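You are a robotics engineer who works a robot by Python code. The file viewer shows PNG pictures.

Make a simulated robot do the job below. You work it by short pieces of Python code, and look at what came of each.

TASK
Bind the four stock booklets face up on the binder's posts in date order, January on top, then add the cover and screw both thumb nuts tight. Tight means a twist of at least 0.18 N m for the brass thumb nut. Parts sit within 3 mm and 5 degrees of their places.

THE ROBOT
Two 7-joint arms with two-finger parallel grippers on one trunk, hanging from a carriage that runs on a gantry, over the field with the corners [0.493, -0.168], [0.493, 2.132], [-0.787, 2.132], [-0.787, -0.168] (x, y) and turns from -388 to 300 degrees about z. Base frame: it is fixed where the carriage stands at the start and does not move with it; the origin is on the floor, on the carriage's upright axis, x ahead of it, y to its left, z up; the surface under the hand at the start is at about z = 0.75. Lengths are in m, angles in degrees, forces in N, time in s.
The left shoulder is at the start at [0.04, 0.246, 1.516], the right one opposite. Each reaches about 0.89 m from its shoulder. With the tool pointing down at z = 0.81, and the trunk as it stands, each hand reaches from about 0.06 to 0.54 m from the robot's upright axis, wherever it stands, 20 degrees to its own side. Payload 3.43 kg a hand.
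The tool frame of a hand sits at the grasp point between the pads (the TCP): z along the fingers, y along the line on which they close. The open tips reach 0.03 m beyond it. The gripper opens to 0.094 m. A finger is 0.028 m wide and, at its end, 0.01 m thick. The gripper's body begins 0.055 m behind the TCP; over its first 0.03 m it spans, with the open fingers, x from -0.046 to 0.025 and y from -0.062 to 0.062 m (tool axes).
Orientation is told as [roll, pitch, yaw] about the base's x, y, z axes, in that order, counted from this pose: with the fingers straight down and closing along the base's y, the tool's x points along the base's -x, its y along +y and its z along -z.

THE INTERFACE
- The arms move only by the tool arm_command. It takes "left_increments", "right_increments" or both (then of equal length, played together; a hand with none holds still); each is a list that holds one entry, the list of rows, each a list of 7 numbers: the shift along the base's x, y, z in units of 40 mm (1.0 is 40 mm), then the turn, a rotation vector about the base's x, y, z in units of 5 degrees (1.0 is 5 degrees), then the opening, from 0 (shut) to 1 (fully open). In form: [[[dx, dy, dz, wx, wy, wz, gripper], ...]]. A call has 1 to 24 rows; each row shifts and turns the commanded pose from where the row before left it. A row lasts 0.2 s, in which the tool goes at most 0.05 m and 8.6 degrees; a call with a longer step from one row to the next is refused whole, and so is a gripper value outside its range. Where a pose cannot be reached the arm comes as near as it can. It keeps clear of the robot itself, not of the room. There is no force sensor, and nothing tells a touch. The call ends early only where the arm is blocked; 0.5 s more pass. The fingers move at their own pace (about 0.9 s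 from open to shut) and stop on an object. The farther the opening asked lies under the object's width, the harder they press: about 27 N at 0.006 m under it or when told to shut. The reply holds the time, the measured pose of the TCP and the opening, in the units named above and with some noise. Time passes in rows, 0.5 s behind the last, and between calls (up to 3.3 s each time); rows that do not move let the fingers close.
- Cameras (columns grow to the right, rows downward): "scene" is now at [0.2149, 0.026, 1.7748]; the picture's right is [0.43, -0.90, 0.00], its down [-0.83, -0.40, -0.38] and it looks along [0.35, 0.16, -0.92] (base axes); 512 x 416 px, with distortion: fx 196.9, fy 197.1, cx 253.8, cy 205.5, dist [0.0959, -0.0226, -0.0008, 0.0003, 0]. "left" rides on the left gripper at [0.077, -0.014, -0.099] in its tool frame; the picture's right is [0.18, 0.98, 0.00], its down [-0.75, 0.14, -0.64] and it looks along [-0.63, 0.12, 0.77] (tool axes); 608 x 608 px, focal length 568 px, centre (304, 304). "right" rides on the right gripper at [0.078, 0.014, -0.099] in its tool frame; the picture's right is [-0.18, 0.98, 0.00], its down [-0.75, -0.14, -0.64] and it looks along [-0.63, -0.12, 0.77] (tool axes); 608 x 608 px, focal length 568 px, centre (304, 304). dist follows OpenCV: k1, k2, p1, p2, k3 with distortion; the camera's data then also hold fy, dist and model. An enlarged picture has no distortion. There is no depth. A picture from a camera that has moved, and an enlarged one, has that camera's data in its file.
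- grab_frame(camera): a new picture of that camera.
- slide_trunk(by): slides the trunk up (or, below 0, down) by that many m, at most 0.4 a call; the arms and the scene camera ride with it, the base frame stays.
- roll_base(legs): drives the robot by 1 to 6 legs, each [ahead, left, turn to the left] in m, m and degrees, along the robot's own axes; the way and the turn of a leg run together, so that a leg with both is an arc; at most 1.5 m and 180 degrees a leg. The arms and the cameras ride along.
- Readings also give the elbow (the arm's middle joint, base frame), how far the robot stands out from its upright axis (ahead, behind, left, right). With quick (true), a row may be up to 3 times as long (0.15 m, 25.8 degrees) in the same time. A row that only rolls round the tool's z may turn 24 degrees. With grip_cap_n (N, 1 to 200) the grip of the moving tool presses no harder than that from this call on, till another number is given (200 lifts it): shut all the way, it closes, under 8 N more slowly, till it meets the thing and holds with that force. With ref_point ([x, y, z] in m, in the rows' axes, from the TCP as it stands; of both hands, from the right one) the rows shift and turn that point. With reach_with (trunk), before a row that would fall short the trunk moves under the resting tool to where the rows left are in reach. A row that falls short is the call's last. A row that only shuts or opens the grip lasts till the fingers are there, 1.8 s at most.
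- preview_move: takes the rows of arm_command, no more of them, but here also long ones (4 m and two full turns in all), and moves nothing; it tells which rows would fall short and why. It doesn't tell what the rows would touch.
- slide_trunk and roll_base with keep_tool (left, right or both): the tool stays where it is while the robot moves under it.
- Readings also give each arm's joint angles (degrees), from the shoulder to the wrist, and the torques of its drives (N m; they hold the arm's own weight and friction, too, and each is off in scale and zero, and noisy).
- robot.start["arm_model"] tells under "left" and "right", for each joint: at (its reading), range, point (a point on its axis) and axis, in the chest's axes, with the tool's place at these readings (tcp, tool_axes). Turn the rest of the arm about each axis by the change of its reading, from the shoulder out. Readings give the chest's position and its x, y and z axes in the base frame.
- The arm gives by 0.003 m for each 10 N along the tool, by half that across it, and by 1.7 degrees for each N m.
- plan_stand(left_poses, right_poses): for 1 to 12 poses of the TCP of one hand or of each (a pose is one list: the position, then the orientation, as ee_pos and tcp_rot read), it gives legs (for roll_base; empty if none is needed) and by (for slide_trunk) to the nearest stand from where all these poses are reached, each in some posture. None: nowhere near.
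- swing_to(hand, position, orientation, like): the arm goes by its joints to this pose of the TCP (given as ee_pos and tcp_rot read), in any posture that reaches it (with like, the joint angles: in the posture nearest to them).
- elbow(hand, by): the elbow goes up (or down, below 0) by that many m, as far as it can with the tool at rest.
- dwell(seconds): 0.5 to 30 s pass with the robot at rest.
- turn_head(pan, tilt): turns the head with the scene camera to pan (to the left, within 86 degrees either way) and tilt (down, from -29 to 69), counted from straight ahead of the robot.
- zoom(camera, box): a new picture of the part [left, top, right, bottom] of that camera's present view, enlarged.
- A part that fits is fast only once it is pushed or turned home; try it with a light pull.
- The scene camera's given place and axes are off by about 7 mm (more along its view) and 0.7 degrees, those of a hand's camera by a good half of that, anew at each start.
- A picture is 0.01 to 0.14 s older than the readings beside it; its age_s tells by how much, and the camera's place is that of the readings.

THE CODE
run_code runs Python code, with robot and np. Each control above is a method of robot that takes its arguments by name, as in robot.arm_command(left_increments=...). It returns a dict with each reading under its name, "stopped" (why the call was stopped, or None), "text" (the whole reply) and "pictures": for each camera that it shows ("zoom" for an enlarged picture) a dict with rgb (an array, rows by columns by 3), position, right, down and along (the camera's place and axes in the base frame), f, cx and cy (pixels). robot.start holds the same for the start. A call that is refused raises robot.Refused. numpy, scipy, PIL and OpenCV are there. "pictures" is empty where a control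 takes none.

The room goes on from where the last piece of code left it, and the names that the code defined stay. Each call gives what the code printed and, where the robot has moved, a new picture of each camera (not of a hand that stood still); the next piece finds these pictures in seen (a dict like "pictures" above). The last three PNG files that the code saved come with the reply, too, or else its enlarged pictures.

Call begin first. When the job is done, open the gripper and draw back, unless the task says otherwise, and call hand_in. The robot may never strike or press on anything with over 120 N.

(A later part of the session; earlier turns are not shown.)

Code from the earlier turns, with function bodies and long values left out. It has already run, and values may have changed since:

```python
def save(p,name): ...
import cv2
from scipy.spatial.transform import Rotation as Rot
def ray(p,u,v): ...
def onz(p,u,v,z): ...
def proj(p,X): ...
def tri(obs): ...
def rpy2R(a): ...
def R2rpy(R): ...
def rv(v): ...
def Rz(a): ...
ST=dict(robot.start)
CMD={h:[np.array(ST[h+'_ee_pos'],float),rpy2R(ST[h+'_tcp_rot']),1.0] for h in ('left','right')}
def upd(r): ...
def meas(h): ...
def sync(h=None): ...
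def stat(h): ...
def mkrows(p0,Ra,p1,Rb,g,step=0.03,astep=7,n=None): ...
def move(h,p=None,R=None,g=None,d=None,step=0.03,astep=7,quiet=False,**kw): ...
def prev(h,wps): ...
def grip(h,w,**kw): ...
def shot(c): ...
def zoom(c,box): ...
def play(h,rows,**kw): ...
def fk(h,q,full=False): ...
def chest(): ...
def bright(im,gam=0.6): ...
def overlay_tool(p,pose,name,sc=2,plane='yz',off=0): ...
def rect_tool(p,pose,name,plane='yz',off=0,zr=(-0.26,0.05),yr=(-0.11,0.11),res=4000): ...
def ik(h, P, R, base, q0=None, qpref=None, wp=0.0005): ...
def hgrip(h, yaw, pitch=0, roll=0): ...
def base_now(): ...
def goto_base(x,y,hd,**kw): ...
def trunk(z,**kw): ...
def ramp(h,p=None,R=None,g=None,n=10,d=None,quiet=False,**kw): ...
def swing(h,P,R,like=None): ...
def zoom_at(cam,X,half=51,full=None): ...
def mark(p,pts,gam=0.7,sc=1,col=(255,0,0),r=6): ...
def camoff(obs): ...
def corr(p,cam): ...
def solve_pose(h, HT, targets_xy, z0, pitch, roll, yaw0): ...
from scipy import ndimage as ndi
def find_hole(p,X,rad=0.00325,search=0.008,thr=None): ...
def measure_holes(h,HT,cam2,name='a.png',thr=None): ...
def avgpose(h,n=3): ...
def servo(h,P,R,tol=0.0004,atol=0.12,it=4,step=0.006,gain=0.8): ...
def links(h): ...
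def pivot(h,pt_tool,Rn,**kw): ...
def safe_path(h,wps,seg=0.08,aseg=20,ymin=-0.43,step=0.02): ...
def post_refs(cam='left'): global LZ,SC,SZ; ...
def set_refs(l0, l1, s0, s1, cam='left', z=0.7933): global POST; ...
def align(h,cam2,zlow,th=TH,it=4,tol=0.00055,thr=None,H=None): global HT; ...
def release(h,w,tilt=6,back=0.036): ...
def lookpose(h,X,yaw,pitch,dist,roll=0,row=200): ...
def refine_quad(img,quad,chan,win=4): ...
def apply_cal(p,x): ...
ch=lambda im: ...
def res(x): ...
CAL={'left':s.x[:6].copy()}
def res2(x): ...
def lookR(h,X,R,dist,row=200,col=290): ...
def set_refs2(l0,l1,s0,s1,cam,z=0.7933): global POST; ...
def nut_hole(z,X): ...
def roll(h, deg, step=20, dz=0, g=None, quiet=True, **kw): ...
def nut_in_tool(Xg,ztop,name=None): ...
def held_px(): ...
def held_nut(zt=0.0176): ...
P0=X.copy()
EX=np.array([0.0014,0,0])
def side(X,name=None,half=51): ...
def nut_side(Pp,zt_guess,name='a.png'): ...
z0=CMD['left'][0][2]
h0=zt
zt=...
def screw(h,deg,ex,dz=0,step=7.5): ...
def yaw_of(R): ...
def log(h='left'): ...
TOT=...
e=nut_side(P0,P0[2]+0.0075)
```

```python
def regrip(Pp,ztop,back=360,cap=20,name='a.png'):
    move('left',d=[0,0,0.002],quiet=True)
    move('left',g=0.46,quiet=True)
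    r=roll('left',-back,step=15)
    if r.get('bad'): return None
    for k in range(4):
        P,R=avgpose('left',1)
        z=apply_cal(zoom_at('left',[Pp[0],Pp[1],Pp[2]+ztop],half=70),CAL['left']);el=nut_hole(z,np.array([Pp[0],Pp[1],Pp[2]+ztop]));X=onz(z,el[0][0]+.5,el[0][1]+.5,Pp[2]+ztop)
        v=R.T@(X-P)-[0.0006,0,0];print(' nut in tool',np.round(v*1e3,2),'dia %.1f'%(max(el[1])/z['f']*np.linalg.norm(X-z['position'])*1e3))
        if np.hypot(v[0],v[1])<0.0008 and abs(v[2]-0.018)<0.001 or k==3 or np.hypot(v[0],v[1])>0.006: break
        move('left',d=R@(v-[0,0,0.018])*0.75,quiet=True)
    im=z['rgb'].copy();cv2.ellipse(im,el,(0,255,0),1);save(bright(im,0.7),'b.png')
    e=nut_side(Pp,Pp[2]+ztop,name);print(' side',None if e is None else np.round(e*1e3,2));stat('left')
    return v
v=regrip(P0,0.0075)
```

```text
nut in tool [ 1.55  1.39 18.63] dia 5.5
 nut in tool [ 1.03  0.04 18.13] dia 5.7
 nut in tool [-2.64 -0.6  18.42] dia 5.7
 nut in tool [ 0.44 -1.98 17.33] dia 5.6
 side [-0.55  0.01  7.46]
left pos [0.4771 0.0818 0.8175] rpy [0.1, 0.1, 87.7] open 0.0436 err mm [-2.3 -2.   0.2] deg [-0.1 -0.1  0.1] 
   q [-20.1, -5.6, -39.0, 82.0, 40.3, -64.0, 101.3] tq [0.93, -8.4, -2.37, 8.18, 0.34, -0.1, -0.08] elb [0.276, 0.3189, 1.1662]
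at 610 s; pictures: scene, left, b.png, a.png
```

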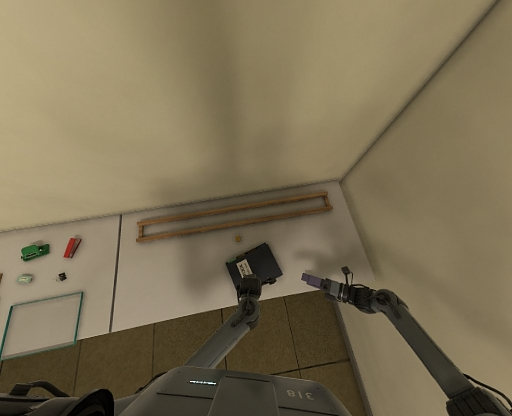

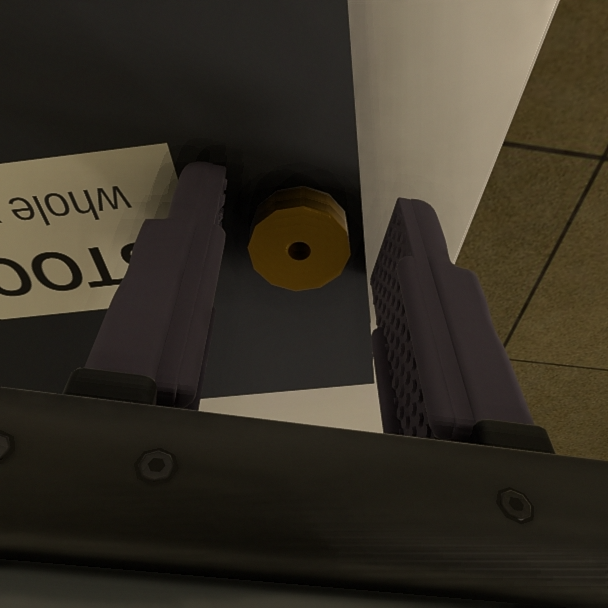

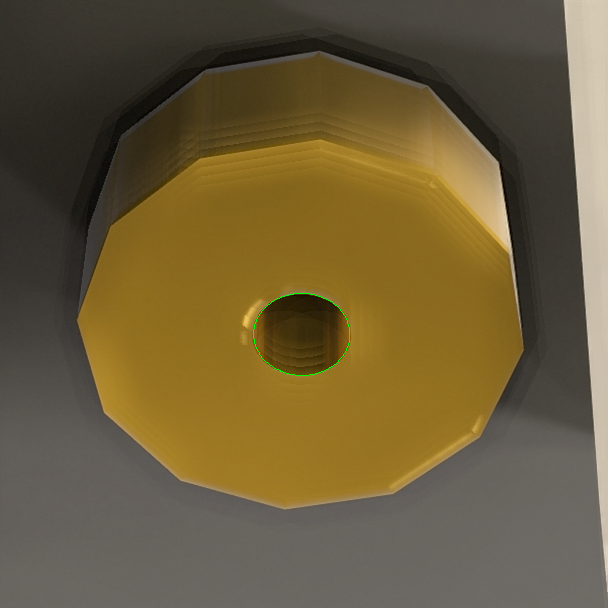

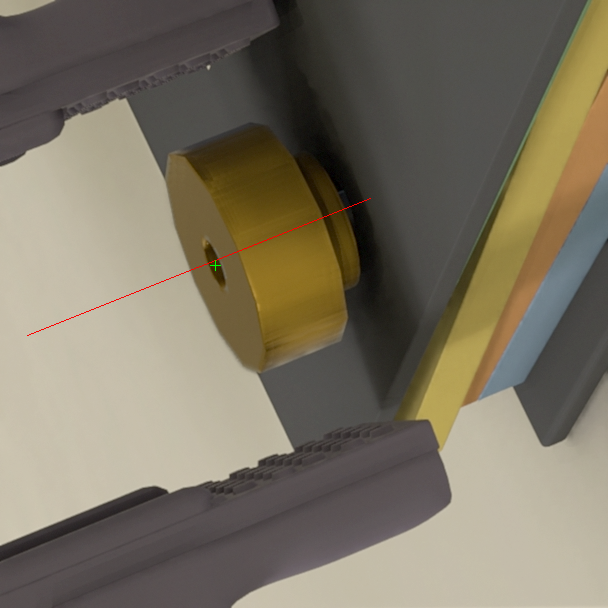

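```python
P,R=meas('left');fr=apply_cal(shot('left'),CAL['left'])
Mn=np.array([[0.1826,0.9832,0],[-0.7546,0.1397,-0.6411],[-0.6302,0.1176,0.7674]]).T
Mc=Mn@Rot.from_rotvec(CAL['left'][3:]).as_matrix();Cc=np.array([0.0775,-0.014,-0.099])+Mn@CAL['left'][:3]
def tool_pt(z,u,v,zt):
    d=Mc@np.array([(u-z['cx'])/z['f'],(v-z['cy'])/z['f'],1]);return Cc+d*(zt-Cc[2])/d[2]
def toolcam(z):
    return dict(rgb=z['rgb'],f=z['f'],cx=z['cx'],cy=z['cy'],position=Cc,right=Mc[:,0],down=Mc[:,1],along=Mc[:,2])
BOX=[240,185,370,315]
zb=zoom('left',BOX);TB=tool_pt(zb,302.8,293.5,0.0176)-[0.00135,0,0.0176];print('bias',TB*1e3)
def nut_tool(zt,name=None):
    z=zoom('left',BOX);el=nut_hole(toolcam(z),np.array([0,0,zt])+TB)
    if name: im=bright(z['rgb'],0.7).copy();cv2.ellipse(im,el,(0,255,0),1);save(im,name)
    v=tool_pt(z,el[0][0]+.5,el[0][1]+.5,zt)-TB
    return v,max(el[1])/z['f']*np.linalg.norm(v-Cc)
def centre(ztop_abs,zt_des=0.018,it=5,tol=0.0007):
    for k in range(it):
        upd(robot.dwell(seconds=0.5));P,R=meas('left');zt=P[2]-ztop_abs
        v,dia=nut_tool(zt,'b.png');print(' nut in tool',np.round(v*1e3,2),'dia %.1f'%(dia*1e3))
        if not 0.005<dia<0.0076: return None
        if (np.hypot(v[0],v[1])<tol and abs(zt-zt_des)<0.0012) or k==it-1: return v
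        move('left',d=R@((v-[0,0,zt_des])*[0.6,0.6,0.5]),quiet=True)
v=centre(P0[2]+0.0075)
```

```text
bias [0.871 0.475 0.   ]
 nut in tool [ 0.32 -1.13 17.33] dia 5.7
 nut in tool [ 0.62 -0.12 17.73] dia 5.6
at 611 s; pictures: scene, b.png
```

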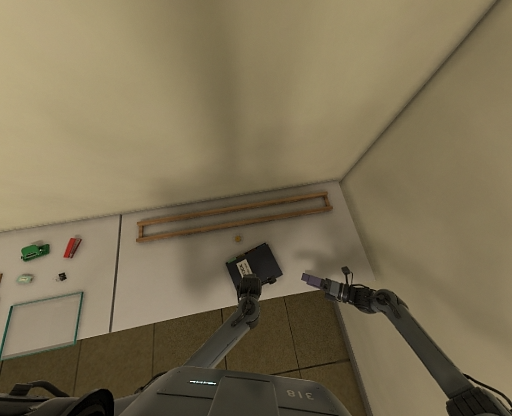

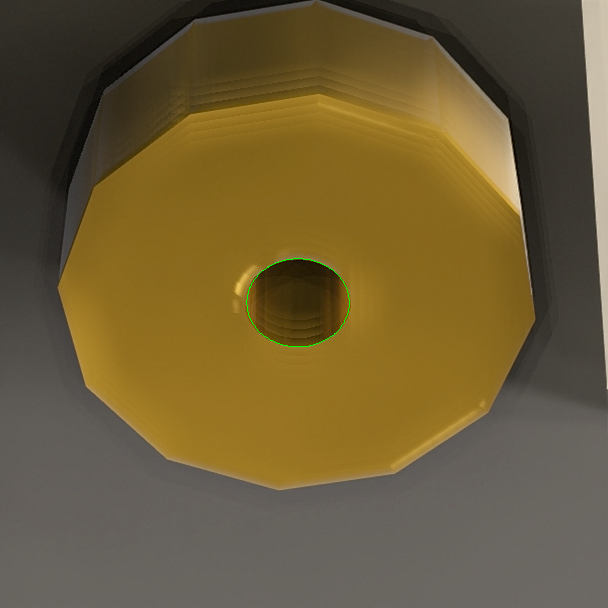

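```python
def stroke(ex,total=360,inc=30,lim=0.16,pitch=0.0008,verbose=True):
    done=0;tq=[]
    while done<total-1e-6:
        a=min(inc,total-done)
        r=screw('left',a,ex,dz=-pitch*a/360);done+=a;t7=ST['left_joint torques'][6];tq.append(t7)
        if verbose: log()
        if r.get('bad') or abs(t7+0.07)>lim: break
    print('turned',done,'t7',tq)
    return done
def close_on(cap=22):
    move('left',g=0.30,quiet=True);ramp('left',g=0.0,n=4,quiet=True,grip_cap_n=cap);upd(robot.dwell(seconds=0.8));log()
close_on()
P,R=meas('left');v,dia=nut_tool(P[2]-P0[2]-0.0075);print(v*1e3);EX=np.array([v[0],0,0])
move('left',d=[0,0,-0.0005],quiet=True)
TOT+=stroke(EX)
e=nut_side(P0,P0[2]+0.0068);print(e*1e3 if e is not None else None,TOT)
```

```text
yaw 87.7 lag 0.1 P [0.4782 0.0819 0.8179] cmd-P [ 1.8  1.7 -0.3] open 0.0235 q7 101 tq [0.93, -8.15, -2.43, 8.26, 0.32, -0.07, -0.07]
[ 0.5833 -0.01   17.7275]
yaw 57.7 lag 0.1 P [0.4786 0.0818 0.8178] cmd-P [ 1.7  1.7 -0.8] open 0.0235 q7 87 tq [0.43, -5.8, -2.05, 8.32, 0.34, -0.59, -0.1]
yaw 27.8 lag 0.2 P [0.4803 0.0811 0.8172] cmd-P [ 0.2  2.1 -0.2] open 0.0235 q7 75 tq [1.44, -5.41, -1.11, 8.33, 0.23, -0.23, -0.05]
yaw -2.2 lag 0.2 P [0.4804 0.0806 0.8172] cmd-P [ 0.2  2.3 -0.3] open 0.0235 q7 61 tq [0.94, -4.72, -1.13, 8.47, 0.0, -0.45, -0.06]
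yaw -32.5 lag -0.1 P [0.4795 0.081  0.8184] cmd-P [ 1.   1.7 -1.6] open 0.0235 q7 47 tq [2.63, -2.13, 0.5, 8.03, 0.24, -0.45, -0.11]
yaw -62.2 lag 0.2 P [0.4792 0.0809 0.8183] cmd-P [ 1.1  1.6 -1.5] open 0.0235 q7 35 tq [3.62, -2.29, 1.84, 8.42, 0.17, -0.47, -0.13]
yaw -92.5 lag -0.1 P [0.478  0.0809 0.8182] cmd-P [ 2.   1.5 -1.5] open 0.0235 q7 21 tq [4.27, -1.21, 2.1, 7.5, 0.11, -0.39, -0.08]
yaw -122.2 lag 0.2 P [0.4773 0.0825 0.8174] cmd-P [ 2.4 -0.  -0.8] open 0.0235 q7 6 tq [5.43, -4.81, 2.83, 8.21, 0.3, 0.12, -0.14]
yaw -152.4 lag 0.0 P [0.477  0.0828 0.8173] cmd-P [ 2.5 -0.1 -0.7] open 0.0235 q7 -9 tq [6.25, -6.05, 4.33, 8.06, 0.58, 0.19, -0.12]
yaw 177.4 lag -0.2 P [0.4782 0.0819 0.8161] cmd-P [1.2 1.1 0.4] open 0.0235 q7 -28 tq [6.82, -6.39, 4.9, 7.57, 0.64, 0.2, -0.11]
yaw 147.5 lag -0.1 P [0.4784 0.0823 0.816 ] cmd-P [1.1 1.  0.4] open 0.0235 q7 -48 tq [7.63, -4.8, 5.18, 7.11, 0.54, 0.06, -0.1]
yaw 117.4 lag -0.2 P [0.4788 0.0834 0.8176] cmd-P [ 1.   0.1 -1.2] open 0.0235 q7 -69 tq [8.38, -6.33, 6.77, 7.0, 0.59, -0.08, 0.0]
yaw 87.5 lag -0.1 P [0.4792 0.0834 0.8175] cmd-P [ 0.8  0.2 -1.2] open 0.0235 q7 -91 tq [8.8, -5.74, 6.24, 5.55, 0.86, -0.11, -0.09]
turned 360 t7 [-0.1, -0.05, -0.06, -0.11, -0.13, -0.08, -0.14, -0.12, -0.11, -0.1, 0.0, -0.09]
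[-0.8329  0.016   6.962 ] 720
at 628 s; pictures: scene, left, a.png
```

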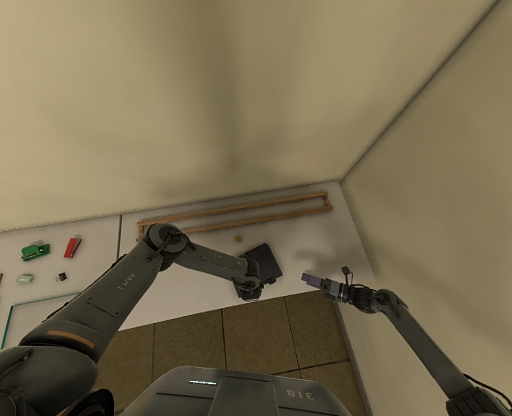

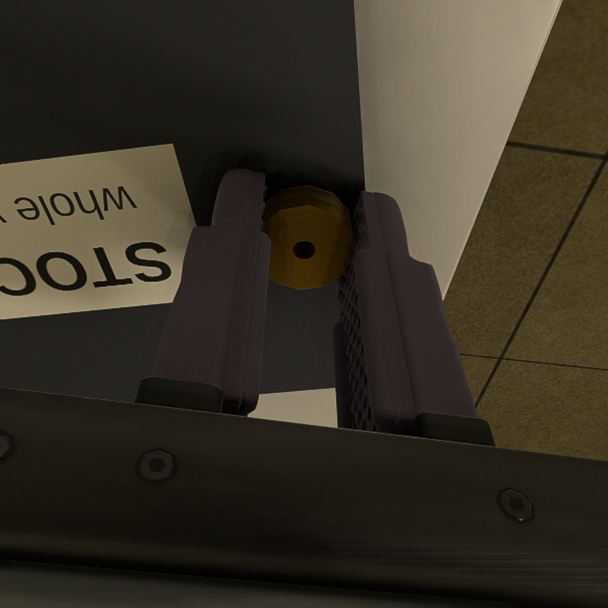

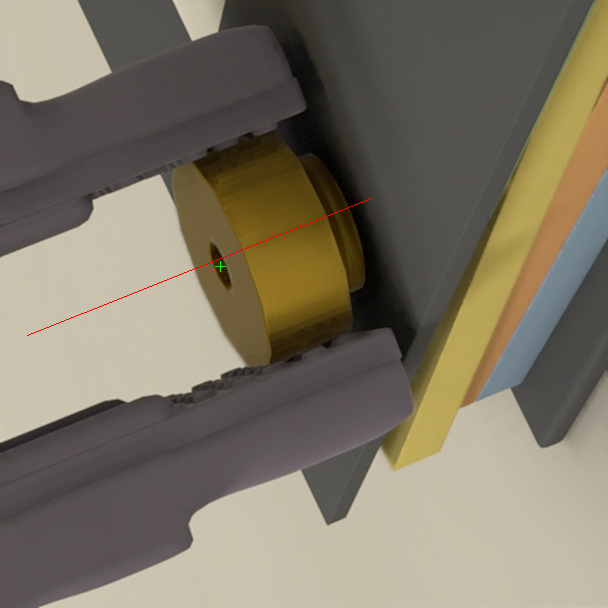

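```python
def recycle(Pp,ztop,back=360,cap=22):
    global EX
    move('left',d=[0,0,0.001],quiet=True)
    move('left',g=0.46,quiet=True)
    r=roll('left',-back,step=15)
    if r.get('bad'): return False
    v=centre(Pp[2]+ztop)
    if v is None: return False
    close_on(cap)
    P,R=meas('left');v,dia=nut_tool(P[2]-Pp[2]-ztop);print(' gripped',np.round(v*1e3,2));EX=np.array([v[0],0,0])
    return True
if recycle(P0,0.0068):
    TOT+=stroke(EX,inc=20,verbose=False);log()
    e=nut_side(P0,P0[2]+0.006);print(e*1e3 if e is not None else None,TOT)
```

```text
nut in tool [ 0.11  0.62 18.53] dia 5.6
yaw 87.6 lag 0.0 P [0.4798 0.0831 0.8191] cmd-P [ 0.2  0.5 -1.8] open 0.0232 q7 103 tq [2.12, -7.98, -1.82, 8.74, 0.35, 0.3, -0.07]
 gripped [-0.66  0.16 19.63]
turned 360 t7 [-0.08, -0.07, -0.04, -0.03, -0.1, -0.11, -0.12, -0.09, -0.07, -0.02, -0.11, -0.07, -0.11, -0.09, -0.06, -0.1, -0.09, -0.06]
yaw 87.3 lag -0.3 P [0.48   0.0835 0.818 ] cmd-P [ 0.   0.1 -1.5] open 0.0232 q7 -90 tq [8.85, -6.02, 6.71, 6.95, 0.32, 0.12, -0.06]
[ 0.8769 -0.0168  7.2605] 1080
at 656 s; pictures: scene, b.png, a.png
```

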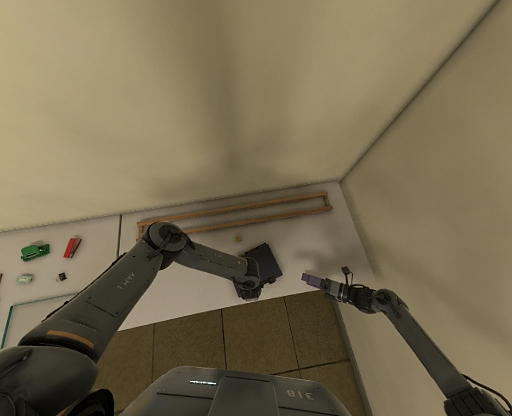

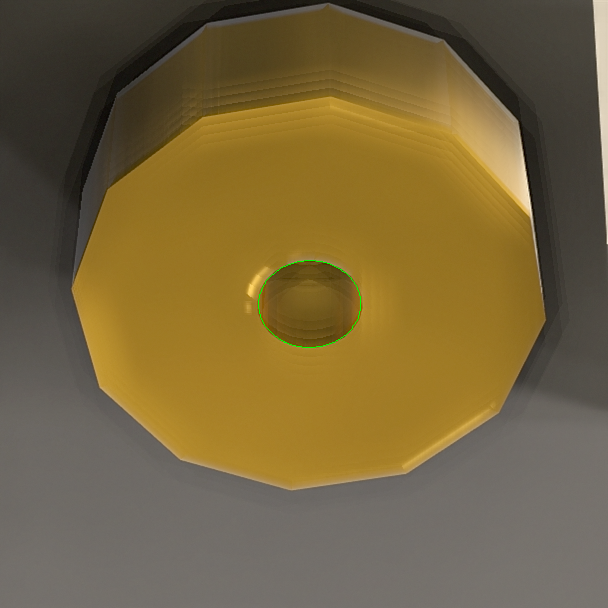

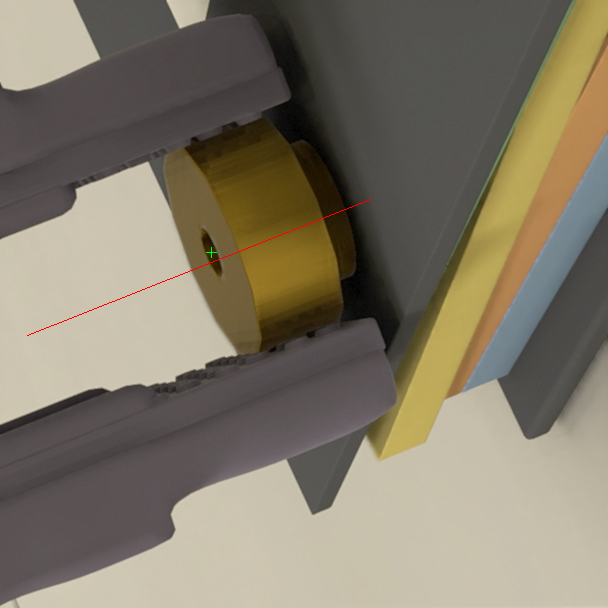

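```python
if recycle(P0,0.0058):
    d=stroke(EX,inc=10,verbose=False,lim=0.13);TOT+=d;log()
    e=nut_side(P0,P0[2]+0.0052);print(e*1e3 if e is not None else None,TOT)
```

```text
nut in tool [ 0.78  0.17 20.93] dia 5.4
 nut in tool [ 0.6  -0.35 20.73] dia 5.4
 nut in tool [-0.54  0.09 19.53] dia 5.4
 nut in tool [-0.13  0.03 17.83] dia 5.4
yaw 87.5 lag -0.1 P [0.4787 0.0831 0.8177] cmd-P [ 1.4 -0.1 -3.8] open 0.0235 q7 104 tq [0.95, -9.72, -3.12, 8.71, -0.08, -0.05, -0.07]
 gripped [ 1.68 -0.09 19.23]
turned 310 t7 [-0.09, -0.09, -0.07, -0.08, -0.09, -0.1, -0.09, -0.1, -0.08, -0.11, -0.11, -0.12, -0.09, -0.11, -0.11, -0.12, -0.13, -0.13, -0.11, -0.14, -0.15, -0.08, -0.14, -0.15, -0.15, -0.19, -0.18, -0.16, -0.19, -0.18, -0.22]
yaw 137.7 lag 0.1 P [0.4781 0.0812 0.8169] cmd-P [ 0.7  1.3 -3.7] open 0.0235 q7 -53 tq [8.27, -7.19, 6.23, 7.57, 0.64, 0.06, -0.22]
[ 2.5207 -0.0483  8.822 ] 1390
at 695 s; pictures: scene, left, b.png, a.png
```

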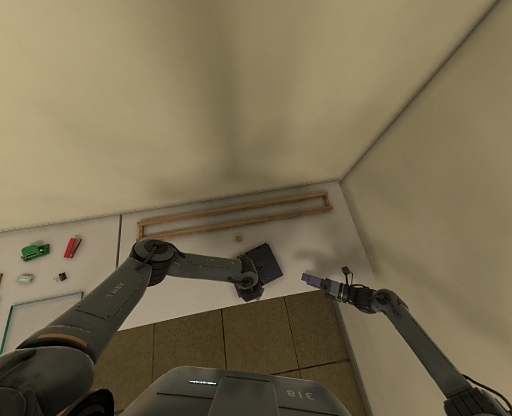

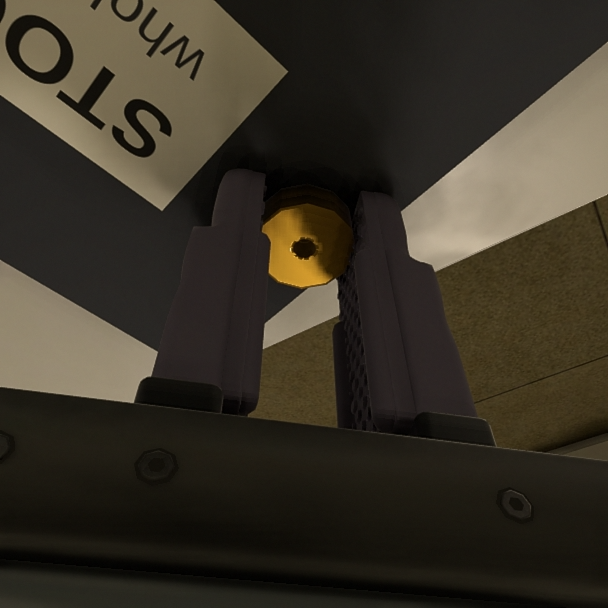

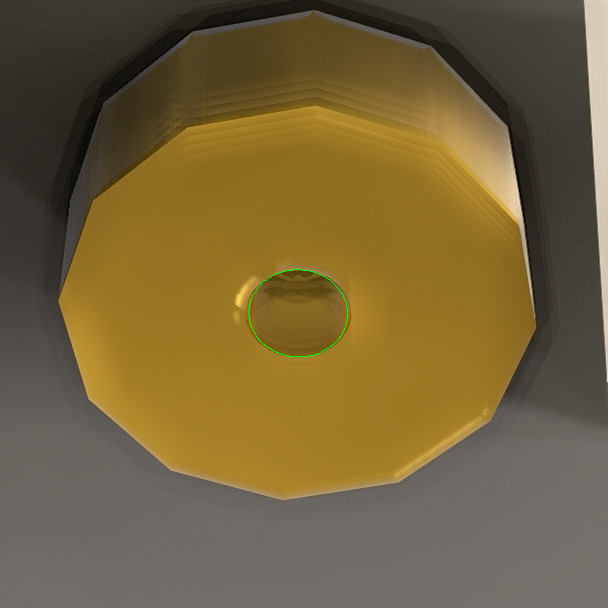

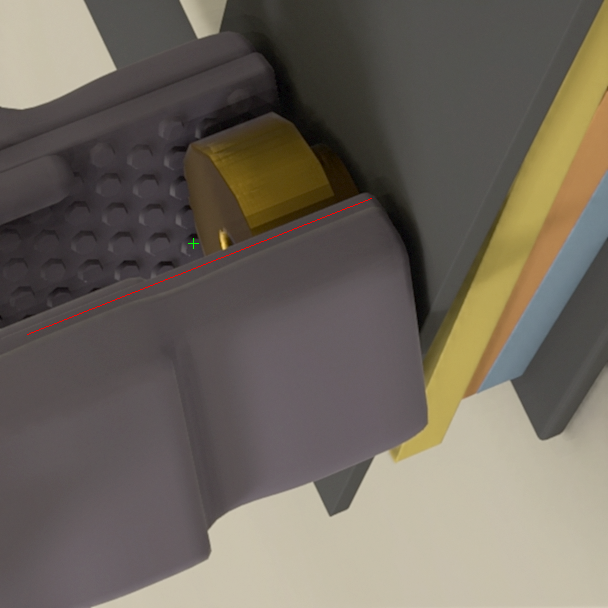

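```python
def t7avg(n=6):
    v=[]
    for i in range(n): upd(robot.dwell(seconds=0.5));v.append(ST['left_joint torques'][6])
    return np.mean(v)
print('t7 now',t7avg())
d=stroke(EX,total=50,inc=10,verbose=True,lim=0.30);TOT+=d
print('t7 now',t7avg(),TOT)
e=nut_side(P0,P0[2]+0.0052)
```

```text
t7 now -0.10833333333333334
yaw 127.6 lag 0.0 P [0.4782 0.081  0.8169] cmd-P [ 0.8  1.7 -3.7] open 0.0235 q7 -60 tq [9.17, -5.35, 6.3, 6.79, 0.58, -0.13, -0.22]
yaw 117.7 lag 0.1 P [0.4785 0.0812 0.8169] cmd-P [ 0.7  1.7 -3.7] open 0.0235 q7 -66 tq [9.52, -5.3, 6.42, 6.19, 0.5, -0.32, -0.19]
yaw 107.7 lag 0.1 P [0.4792 0.0818 0.8157] cmd-P [ 0.3  1.2 -2.5] open 0.0235 q7 -74 tq [9.09, -5.28, 5.96, 6.27, 0.24, -0.14, -0.21]
yaw 98.0 lag 0.4 P [0.4794 0.0819 0.8157] cmd-P [ 0.4  1.1 -2.6] open 0.0235 q7 -81 tq [8.87, -5.62, 5.82, 6.24, 0.23, -0.02, -0.23]
yaw 87.6 lag 0.0 P [0.4797 0.0821 0.8158] cmd-P [ 0.4  0.9 -2.7] open 0.0235 q7 -91 tq [8.66, -6.89, 7.52, 6.34, 0.4, 0.01, -0.16]
turned 50 t7 [-0.22, -0.19, -0.21, -0.23, -0.16]
t7 now -0.12 1440
at 705 s; pictures: scene, left, a.png
```

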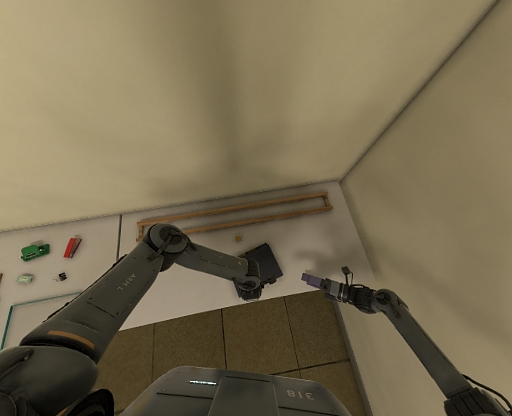

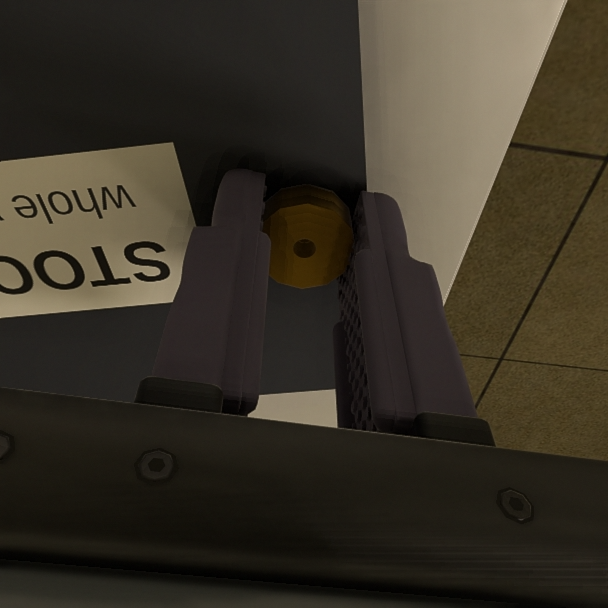

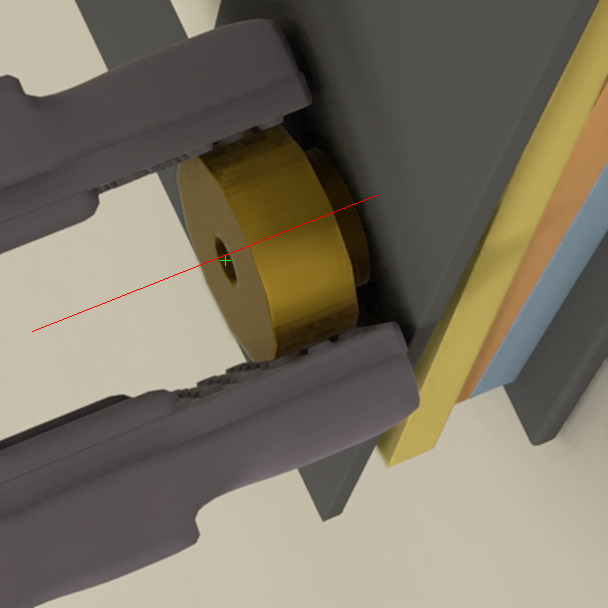

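```python
def binder_track():
    f=shot('right');g=cv2.cvtColor(f['rgb'],cv2.COLOR_RGB2GRAY).astype(np.float32)
    out=[]
    for (u,v) in TRK:
        t=REF[v-14:v+15,u-14:u+15];w=g[max(0,v-40):v+41,u-40:u+41];m=cv2.matchTemplate(w,t,cv2.TM_CCOEFF_NORMED);_,mx,_,l=cv2.minMaxLoc(m)
        out.append((l[0]-26,l[1]+max(0,v-40)+14-v))
    return out
f=shot('right');REF=cv2.cvtColor(f['rgb'],cv2.COLOR_RGB2GRAY).astype(np.float32);TRK=[(417,58),(320,225)]
im=f['rgb'].copy()
for u,v in TRK: cv2.rectangle(im,(u-14,v-14),(u+14,v+14),(255,0,0),1)
save(im,'c.png')
if recycle(P0,0.0052,cap=26):
    for k in range(18):
        r=screw('left',10,EX,dz=-0.00001);TOT+=10;t7=ST['left_joint torques'][6]
        print(TOT,t7,ST['left_opening'],binder_track())
        if r.get('bad') or t7<-0.36: break
log()
```

```text
nut in tool [ 3.41  0.17 19.13] dia 5.0
yaw 87.3 lag -0.3 P [0.4796 0.0831 0.817 ] cmd-P [ 0.5 -0.1 -2.9] open 0.0434 q7 100 tq [1.27, -7.42, -2.85, 7.93, 0.24, -0.11, -0.09]
at 713 s; pictures: scene, left, c.png, b.png
```

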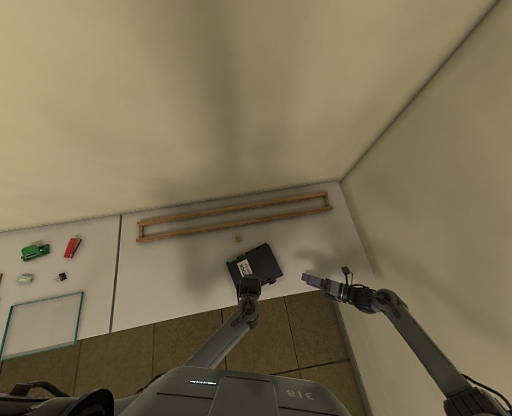

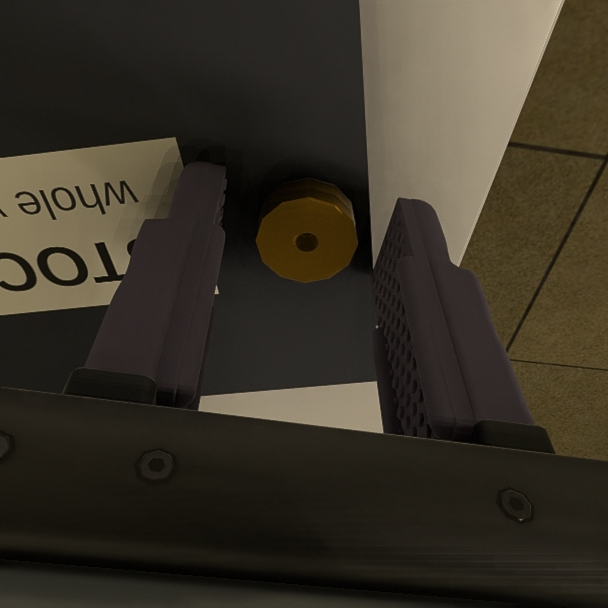

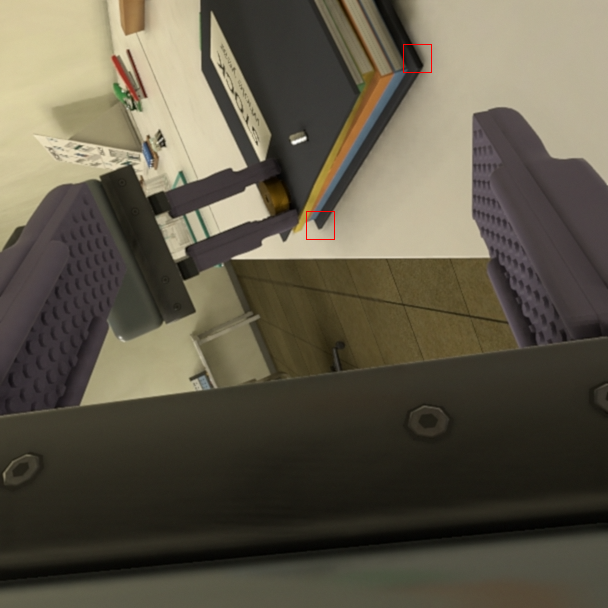

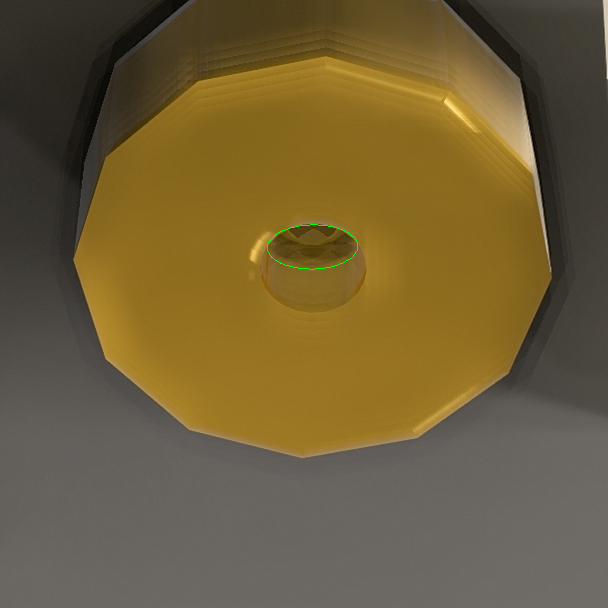

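```python
def nut_tool(zt,name=None):
    z=zoom('left',BOX);b=cv2.GaussianBlur(z['rgb'].astype(np.float32),(0,0),1.0)
    m=ndi.binary_opening((b[...,2]<0.55*b[...,0])&(b[...,0]>45),iterations=3);lab,n=ndi.label(m);m=lab==1+np.argmax(ndi.sum(m,lab,range(1,n+1)))
    ys,xs=np.nonzero(m);bot=ys.max();row=m[bot-230:bot-150];cols=np.nonzero(row.any(0))[0];l,r=cols.min(),cols.max();W=r-l
    u,v_=(l+r)/2+1,bot-187
    if name: im=bright(z['rgb'],0.7).copy();cv2.drawMarker(im,(int(u),int(v_)),(0,255,0),cv2.MARKER_CROSS,20,1);save(im,name)
    v=tool_pt(z,u+.5,v_+.5,zt)-TB
    return v,W/z['f']*np.linalg.norm(v-Cc)*0.006/0.026
v=centre(P0[2]+0.0052,zt_des=0.0185)
if v is not None:
    close_on(26);P,R=meas('left');v,dia=nut_tool(P[2]-P0[2]-0.0052);print(np.round(v*1e3,2));EX=np.array([v[0],0,0])
    for k in range(18):
        r=screw('left',10,EX,dz=-0.00001);TOT+=10;t7=ST['left_joint torques'][6]
        print(TOT,t7,ST['left_opening'],binder_track())
        if r.get('bad') or t7<-0.36 or np.abs(binder_track()[0]).max()>25: break
log()
```

```text
nut in tool [ 1.92  0.52 19.13] dia 6.1
 nut in tool [-0.65  0.42 19.13] dia 6.1
 nut in tool [ 1.17  0.27 17.83] dia 6.1
 nut in tool [-0.67  0.31 19.13] dia 6.1
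 nut in tool [ 0.56 -0.95 17.53] dia 6.1
yaw 87.3 lag -0.3 P [0.4775 0.0815 0.8154] cmd-P [ 1.6  0.5 -1.9] open 0.0234 q7 100 tq [1.01, -8.51, -2.79, 8.16, 0.32, -0.1, -0.03]
[ 0.92  1.75 17.53]
1450 -0.18 0.0234 [(1, 1), (1, 1)]
1460 -0.29 0.0234 [(1, 2), (1, 1)]
1470 -0.27 0.0234 [(1, 2), (1, 1)]
1480 -0.25 0.0234 [(1, 1), (1, 0)]
1490 -0.24 0.0234 [(2, 3), (0, 0)]
1500 -0.23 0.0234 [(3, 9), (-1, -1)]
1510 -0.3 0.0234 [(6, 11), (-4, -10)]
1520 -0.22 0.0234 [(14, 23), (20, 4)]
yaw 7.8 lag 0.2 P [0.4784 0.0806 0.8168] cmd-P [ 1.6  0.6 -3.4] open 0.0234 q7 65 tq [2.18, -7.51, -0.56, 10.2, 0.05, -0.28, -0.22]
at 727 s; pictures: scene, left, b.png
```

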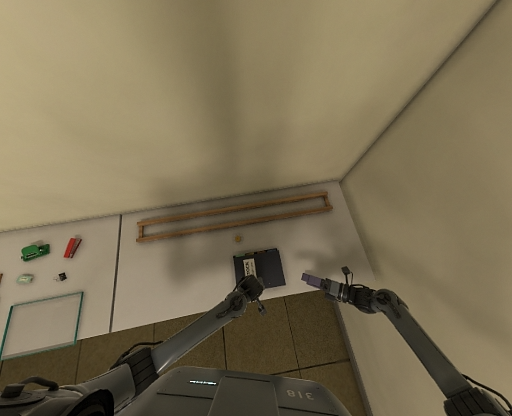

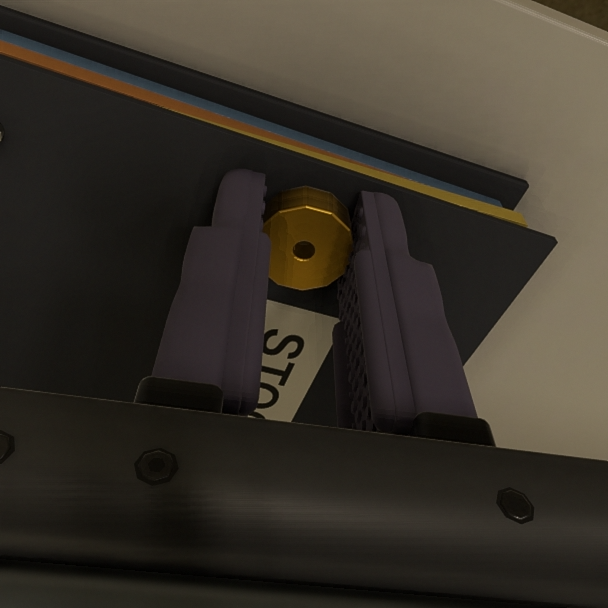

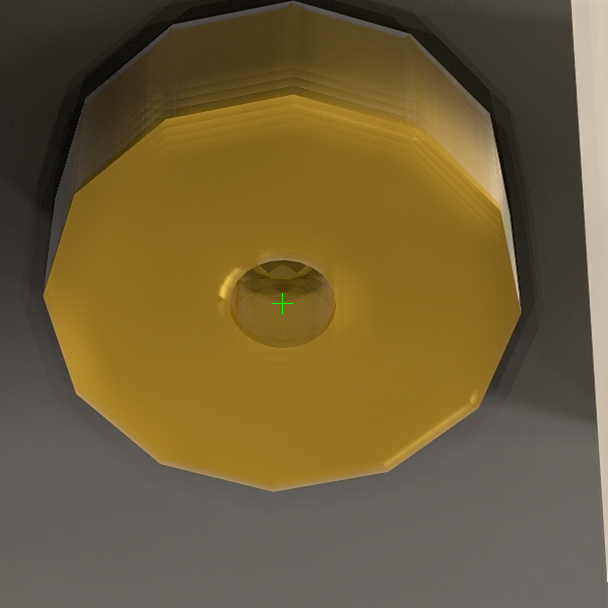

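```python
SZ=zoom_at('scene',[0.56,0.03,0.78],half=45);save(mark(corr(SZ,'scene'),[P0],sc=2),'a.png')
f=apply_cal(shot('left'),CAL['left'])
a,b=onz(f,557,240,0.7835),onz(f,100,88,0.7835);print(a,b,np.degrees(np.arctan2(*(a-b)[1::-1])))
print(t7avg(3));stat('left');stat('right')
```

```text
[0.4631 0.1513 0.7835] [0.4603 0.0244 0.7835] 88.70490258885512
-0.10666666666666667
left pos [0.4784 0.0806 0.8168] rpy [0.0, 0.0, 7.7] open 0.0234 err mm [-1.6 -0.6  3.4] deg [-0.2 -0.   0.1] 
   q [-10.8, 8.4, -51.9, 84.4, 10.5, -71.0, 64.8] tq [2.23, -5.98, -1.06, 10.0, 0.16, -0.33, -0.1] elb [0.3439, 0.3838, 1.1522]
right pos [ 0.4609 -0.17    0.8616] rpy [-65.3, -0.1, 150.0] open 0.0939 err mm [-1.2  1.1  1.5] deg [ 0.3 -0.1 -0. ] 
   q [-10.9, 40.9, -29.3, 69.9, -48.1, 31.6, -103.4] tq [3.21, 9.45, 4.42, 3.56, -0.59, 0.82, 0.23] elb [0.1792, -0.3254, 1.221]
at 728 s; pictures: scene, a.png
```

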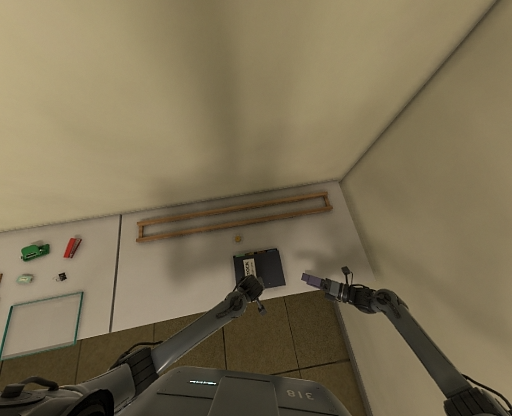

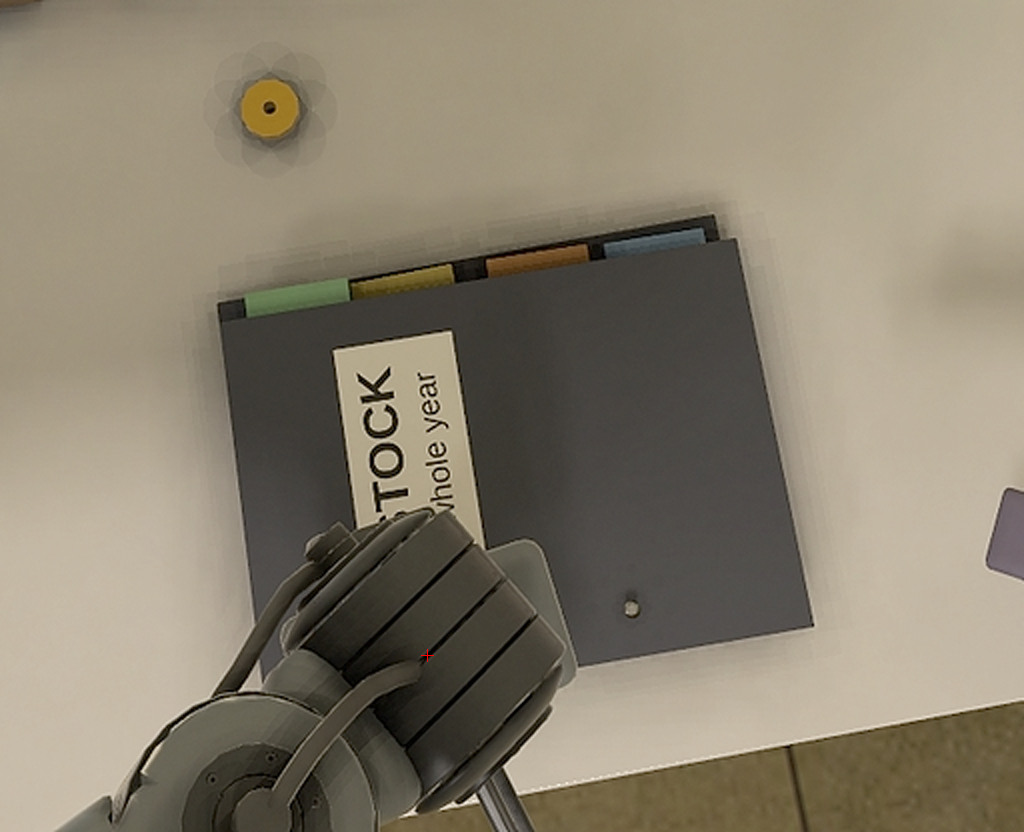

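```python
def jac(h):
    c,C=chest();P,T,pts,ax=fk(h,ST[h+'_joint angles'],True)
    return np.array([np.cross(C@ax[i],C@(P-pts[i])) for i in range(7)]).T
def tq(h,n=3):
    v=[]
    for i in range(n): upd(robot.dwell(seconds=0.5));v.append(ST[h+'_joint torques'])
    return np.mean(v,0)
def force(h,t0,t1):
    J=jac(h);W=np.diag([1,1,1,1,3,3,0.]);return -np.linalg.lstsq(W@J.T,W@(t1-t0),rcond=None)[0]
Rp_=hgrip('right',85,55);Cp=np.array([0.576,-0.036,0.7885]);Pp_=Cp-Rp_[:,2]*0.03
CMD['right'][2]=0.0
wps=[([0.52,-0.14,0.89],hgrip('right',75,45)),(Pp_+[0,0,0.04],Rp_),(Pp_+[0,0,0.006],Rp_)]
r=prev('right',wps)
if 'every row' in r['text']:
    ok=safe_path('right',wps,ymin=-0.42,step=0.012)
    t0=tq('right')
    for k in range(10):
        move('right',d=[0,0,-0.0015],quiet=True);t1=tq('right',2);F=force('right',t0,t1);P,R=meas('right');print(k,np.round(P,4),np.round((CMD['right'][0]-P)*1e3,1),np.round(F,1))
        if F[2]>12: break
```

```text
every row is in reach
right pos [ 0.5729 -0.0531  0.8196] rpy [-35.1, 0.1, 174.8] open 0.0 err mm [-1.6  0.   0.5] deg [ 0.1 -0.1 -0.2] 
   q [15.5, 24.8, -50.1, 65.6, -52.7, -13.4, -100.7] tq [9.38, 2.68, 4.36, 5.18, -0.3, 0.36, 0.28] elb [0.3253, -0.271, 1.1885]
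0 [ 0.5735 -0.0528  0.8183] [ 1.  -0.3 -0.7] [ 0. -0.  0.]
1 [ 0.5728 -0.053   0.8166] [ 1.7 -0.1 -0.5] [ 0.3  0.4 -0.1]
2 [ 0.5733 -0.0527  0.8141] [ 1.2 -0.4  0.5] [-0.9 -0.4  2.4]
3 [ 0.573  -0.053   0.8145] [ 1.5 -0.1 -1.4] [-1.4 -0.2  6.2]
4 [ 0.5731 -0.053   0.8144] [ 1.4 -0.1 -2.8] [-1.8  0.   6.4]
5 [ 0.5733 -0.053   0.8139] [ 1.2 -0.1 -3.8] [-2.7 -0.   9.8]
6 [ 0.5751 -0.0526  0.8138] [-0.6 -0.5 -5.2] [-3.6  0.  13.1]
at 747 s; pictures: scene, right
```

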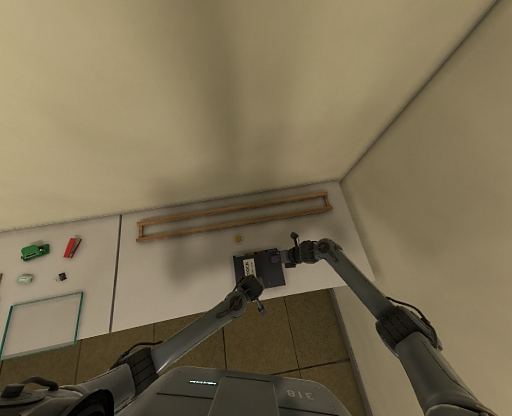

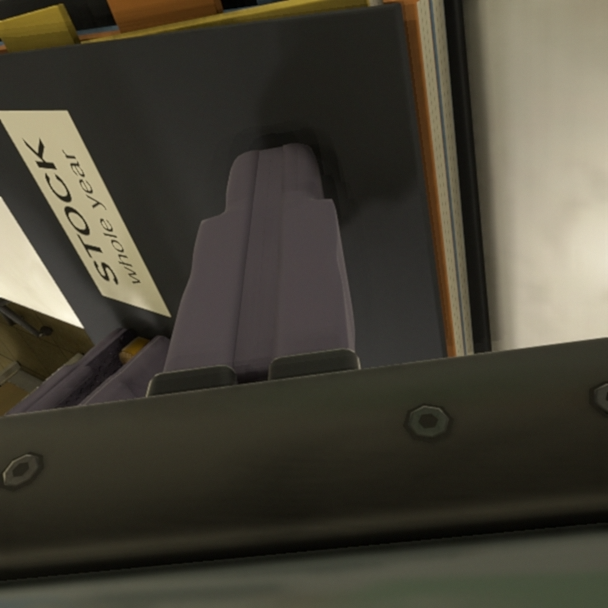

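```python
def arc(h,c,deg,n=6):
    p,R,g=CMD[h];c=np.array([c[0],c[1],p[2]]);return ramp(h,p=c+Rz(deg)@(p-c),R=Rz(deg)@R,n=n,quiet=True)
for k in range(4):
    r=arc('right',P0,4.15);print(ST['left_joint torques'],np.round(force('right',t0,np.array(ST['right_joint torques'])),1),ST['right_ee_pos'])
    if r.get('bad') or ST['left_joint torques'][6]<-0.45: break
save(bright(shot('left')['rgb'],0.7),'b.png')
SZ=zoom_at('scene',[0.56,0.03,0.78],half=45);save(mark(corr(SZ,'scene'),[P0],sc=2),'a.png')
```

```text
[0.3, -8.36, -2.9, 10.01, -0.69, -0.49, -0.3] [-9.9 -5.  15.7] [0.5805, -0.05, 0.8127]
[0.51, -8.5, -3.61, 9.92, -0.8, -0.42, -0.28] [-9.5 -6.3 15.5] [0.5898, -0.0423, 0.8126]
[0.88, -8.45, -3.38, 10.25, -0.62, -0.21, -0.29] [-9.6 -6.  13.7] [0.5976, -0.0346, 0.8128]
[0.9, -8.7, -2.66, 10.25, -0.75, -0.08, -0.24] [-8.9 -7.1 11. ] [0.6068, -0.0257, 0.812]
at 753 s; pictures: scene, right, b.png, a.png
```

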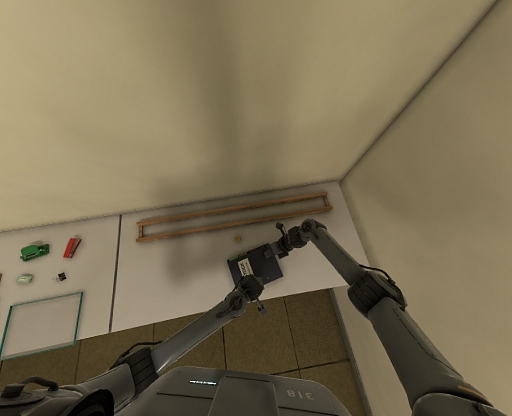

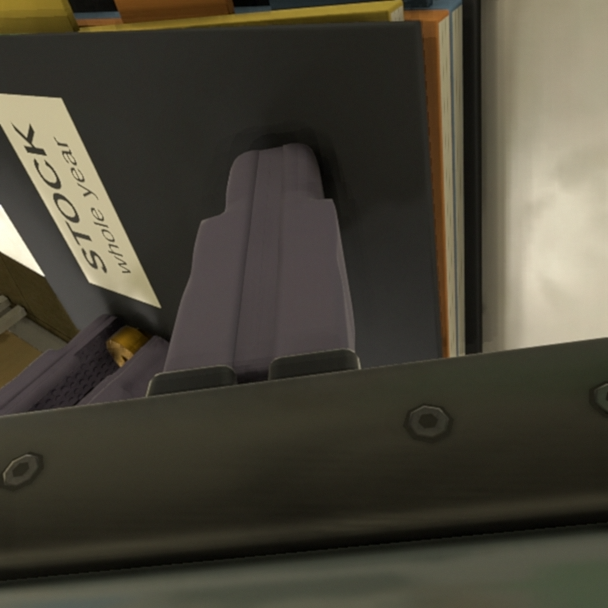

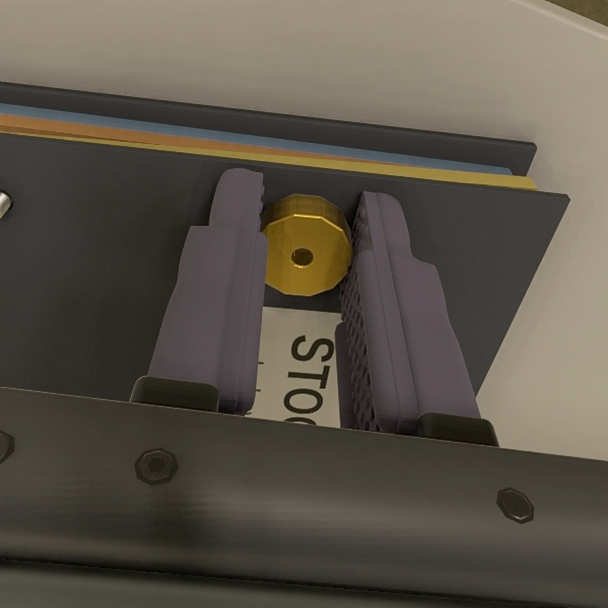

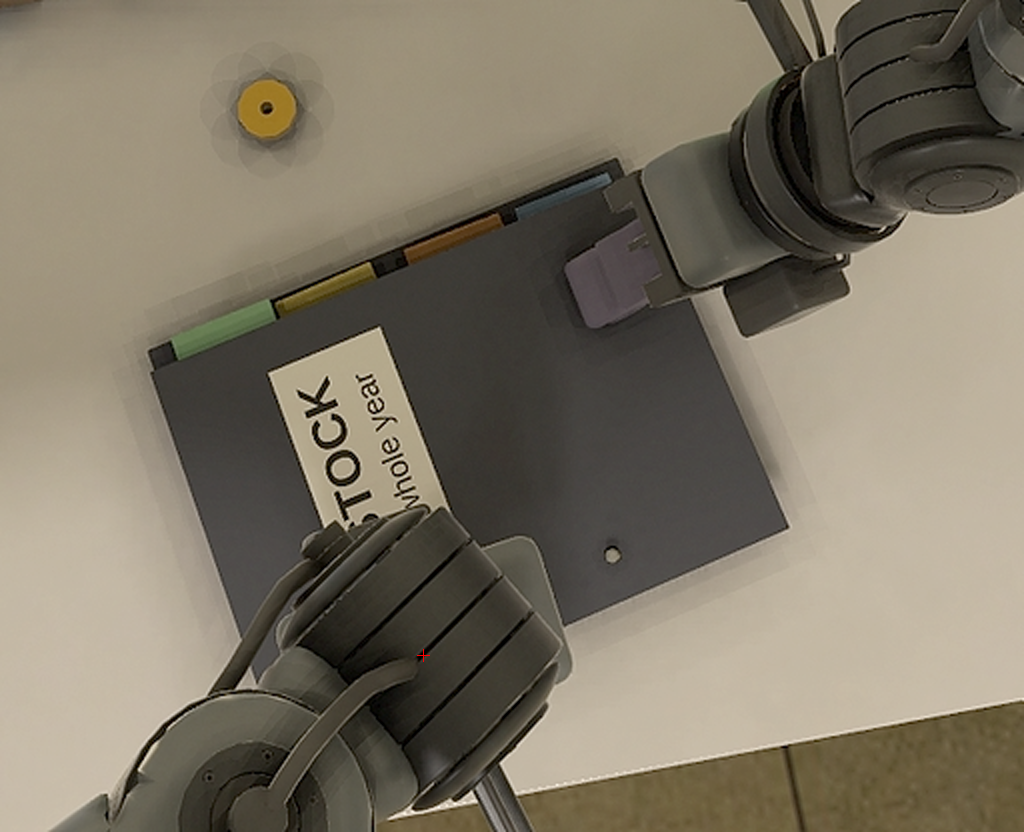

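```python
P,R=meas('right');d=(P-CMD['right'][0])*0.8;d[2]=0;print(d*1e3)
move('left',g=0.46,quiet=True)
move('right',d=d,quiet=True);print(np.round(force('right',t0,tq('right',2)),1))
print('t7 free',t7avg(4))
v=centre(P0[2]+0.0050,zt_des=0.0183,it=4,tol=0.0009)
if v is not None:
    close_on(200);P,R=meas('left');v,dia=nut_tool(P[2]-P0[2]-0.005);print(np.round(v*1e3,2));EX=np.array([v[0],0,0])
    for k in range(9):
        r=screw('left',10,EX,dz=-0.00001);TOT+=10;t7=ST['left_joint torques'][6]
        print(TOT,t7,ST['left_opening'],ST['left_joint torques'])
        if r.get('bad') or t7<-0.39 or ST['left_opening']>0.0245: break
log()
```

```text
[-1.6731 -4.3523  0.    ]
[-5.1 -0.7 11.6]
t7 free -0.0775
 nut in tool [-3.02 -1.21 19.53] dia 6.0
 nut in tool [-2.37  0.77 19.23] dia 6.0
 nut in tool [-0.61  0.4  17.53] dia 6.0
yaw 7.6 lag 0.0 P [0.4821 0.0799 0.8154] cmd-P [ 1.1  1.5 -3.1] open 0.0246 q7 64 tq [2.18, -6.22, -0.61, 9.26, 0.38, 0.01, -0.05]
[-0.05  1.63 17.73]
1530 -0.19 0.025 [2.58, -4.86, -0.49, 9.09, 0.08, -0.03, -0.19]
yaw -2.4 lag 0.0 P [0.4821 0.0799 0.8153] cmd-P [ 1.1  1.5 -3. ] open 0.025 q7 60 tq [2.58, -4.86, -0.49, 9.09, 0.08, -0.03, -0.19]
at 765 s; pictures: scene, left, b.png
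```

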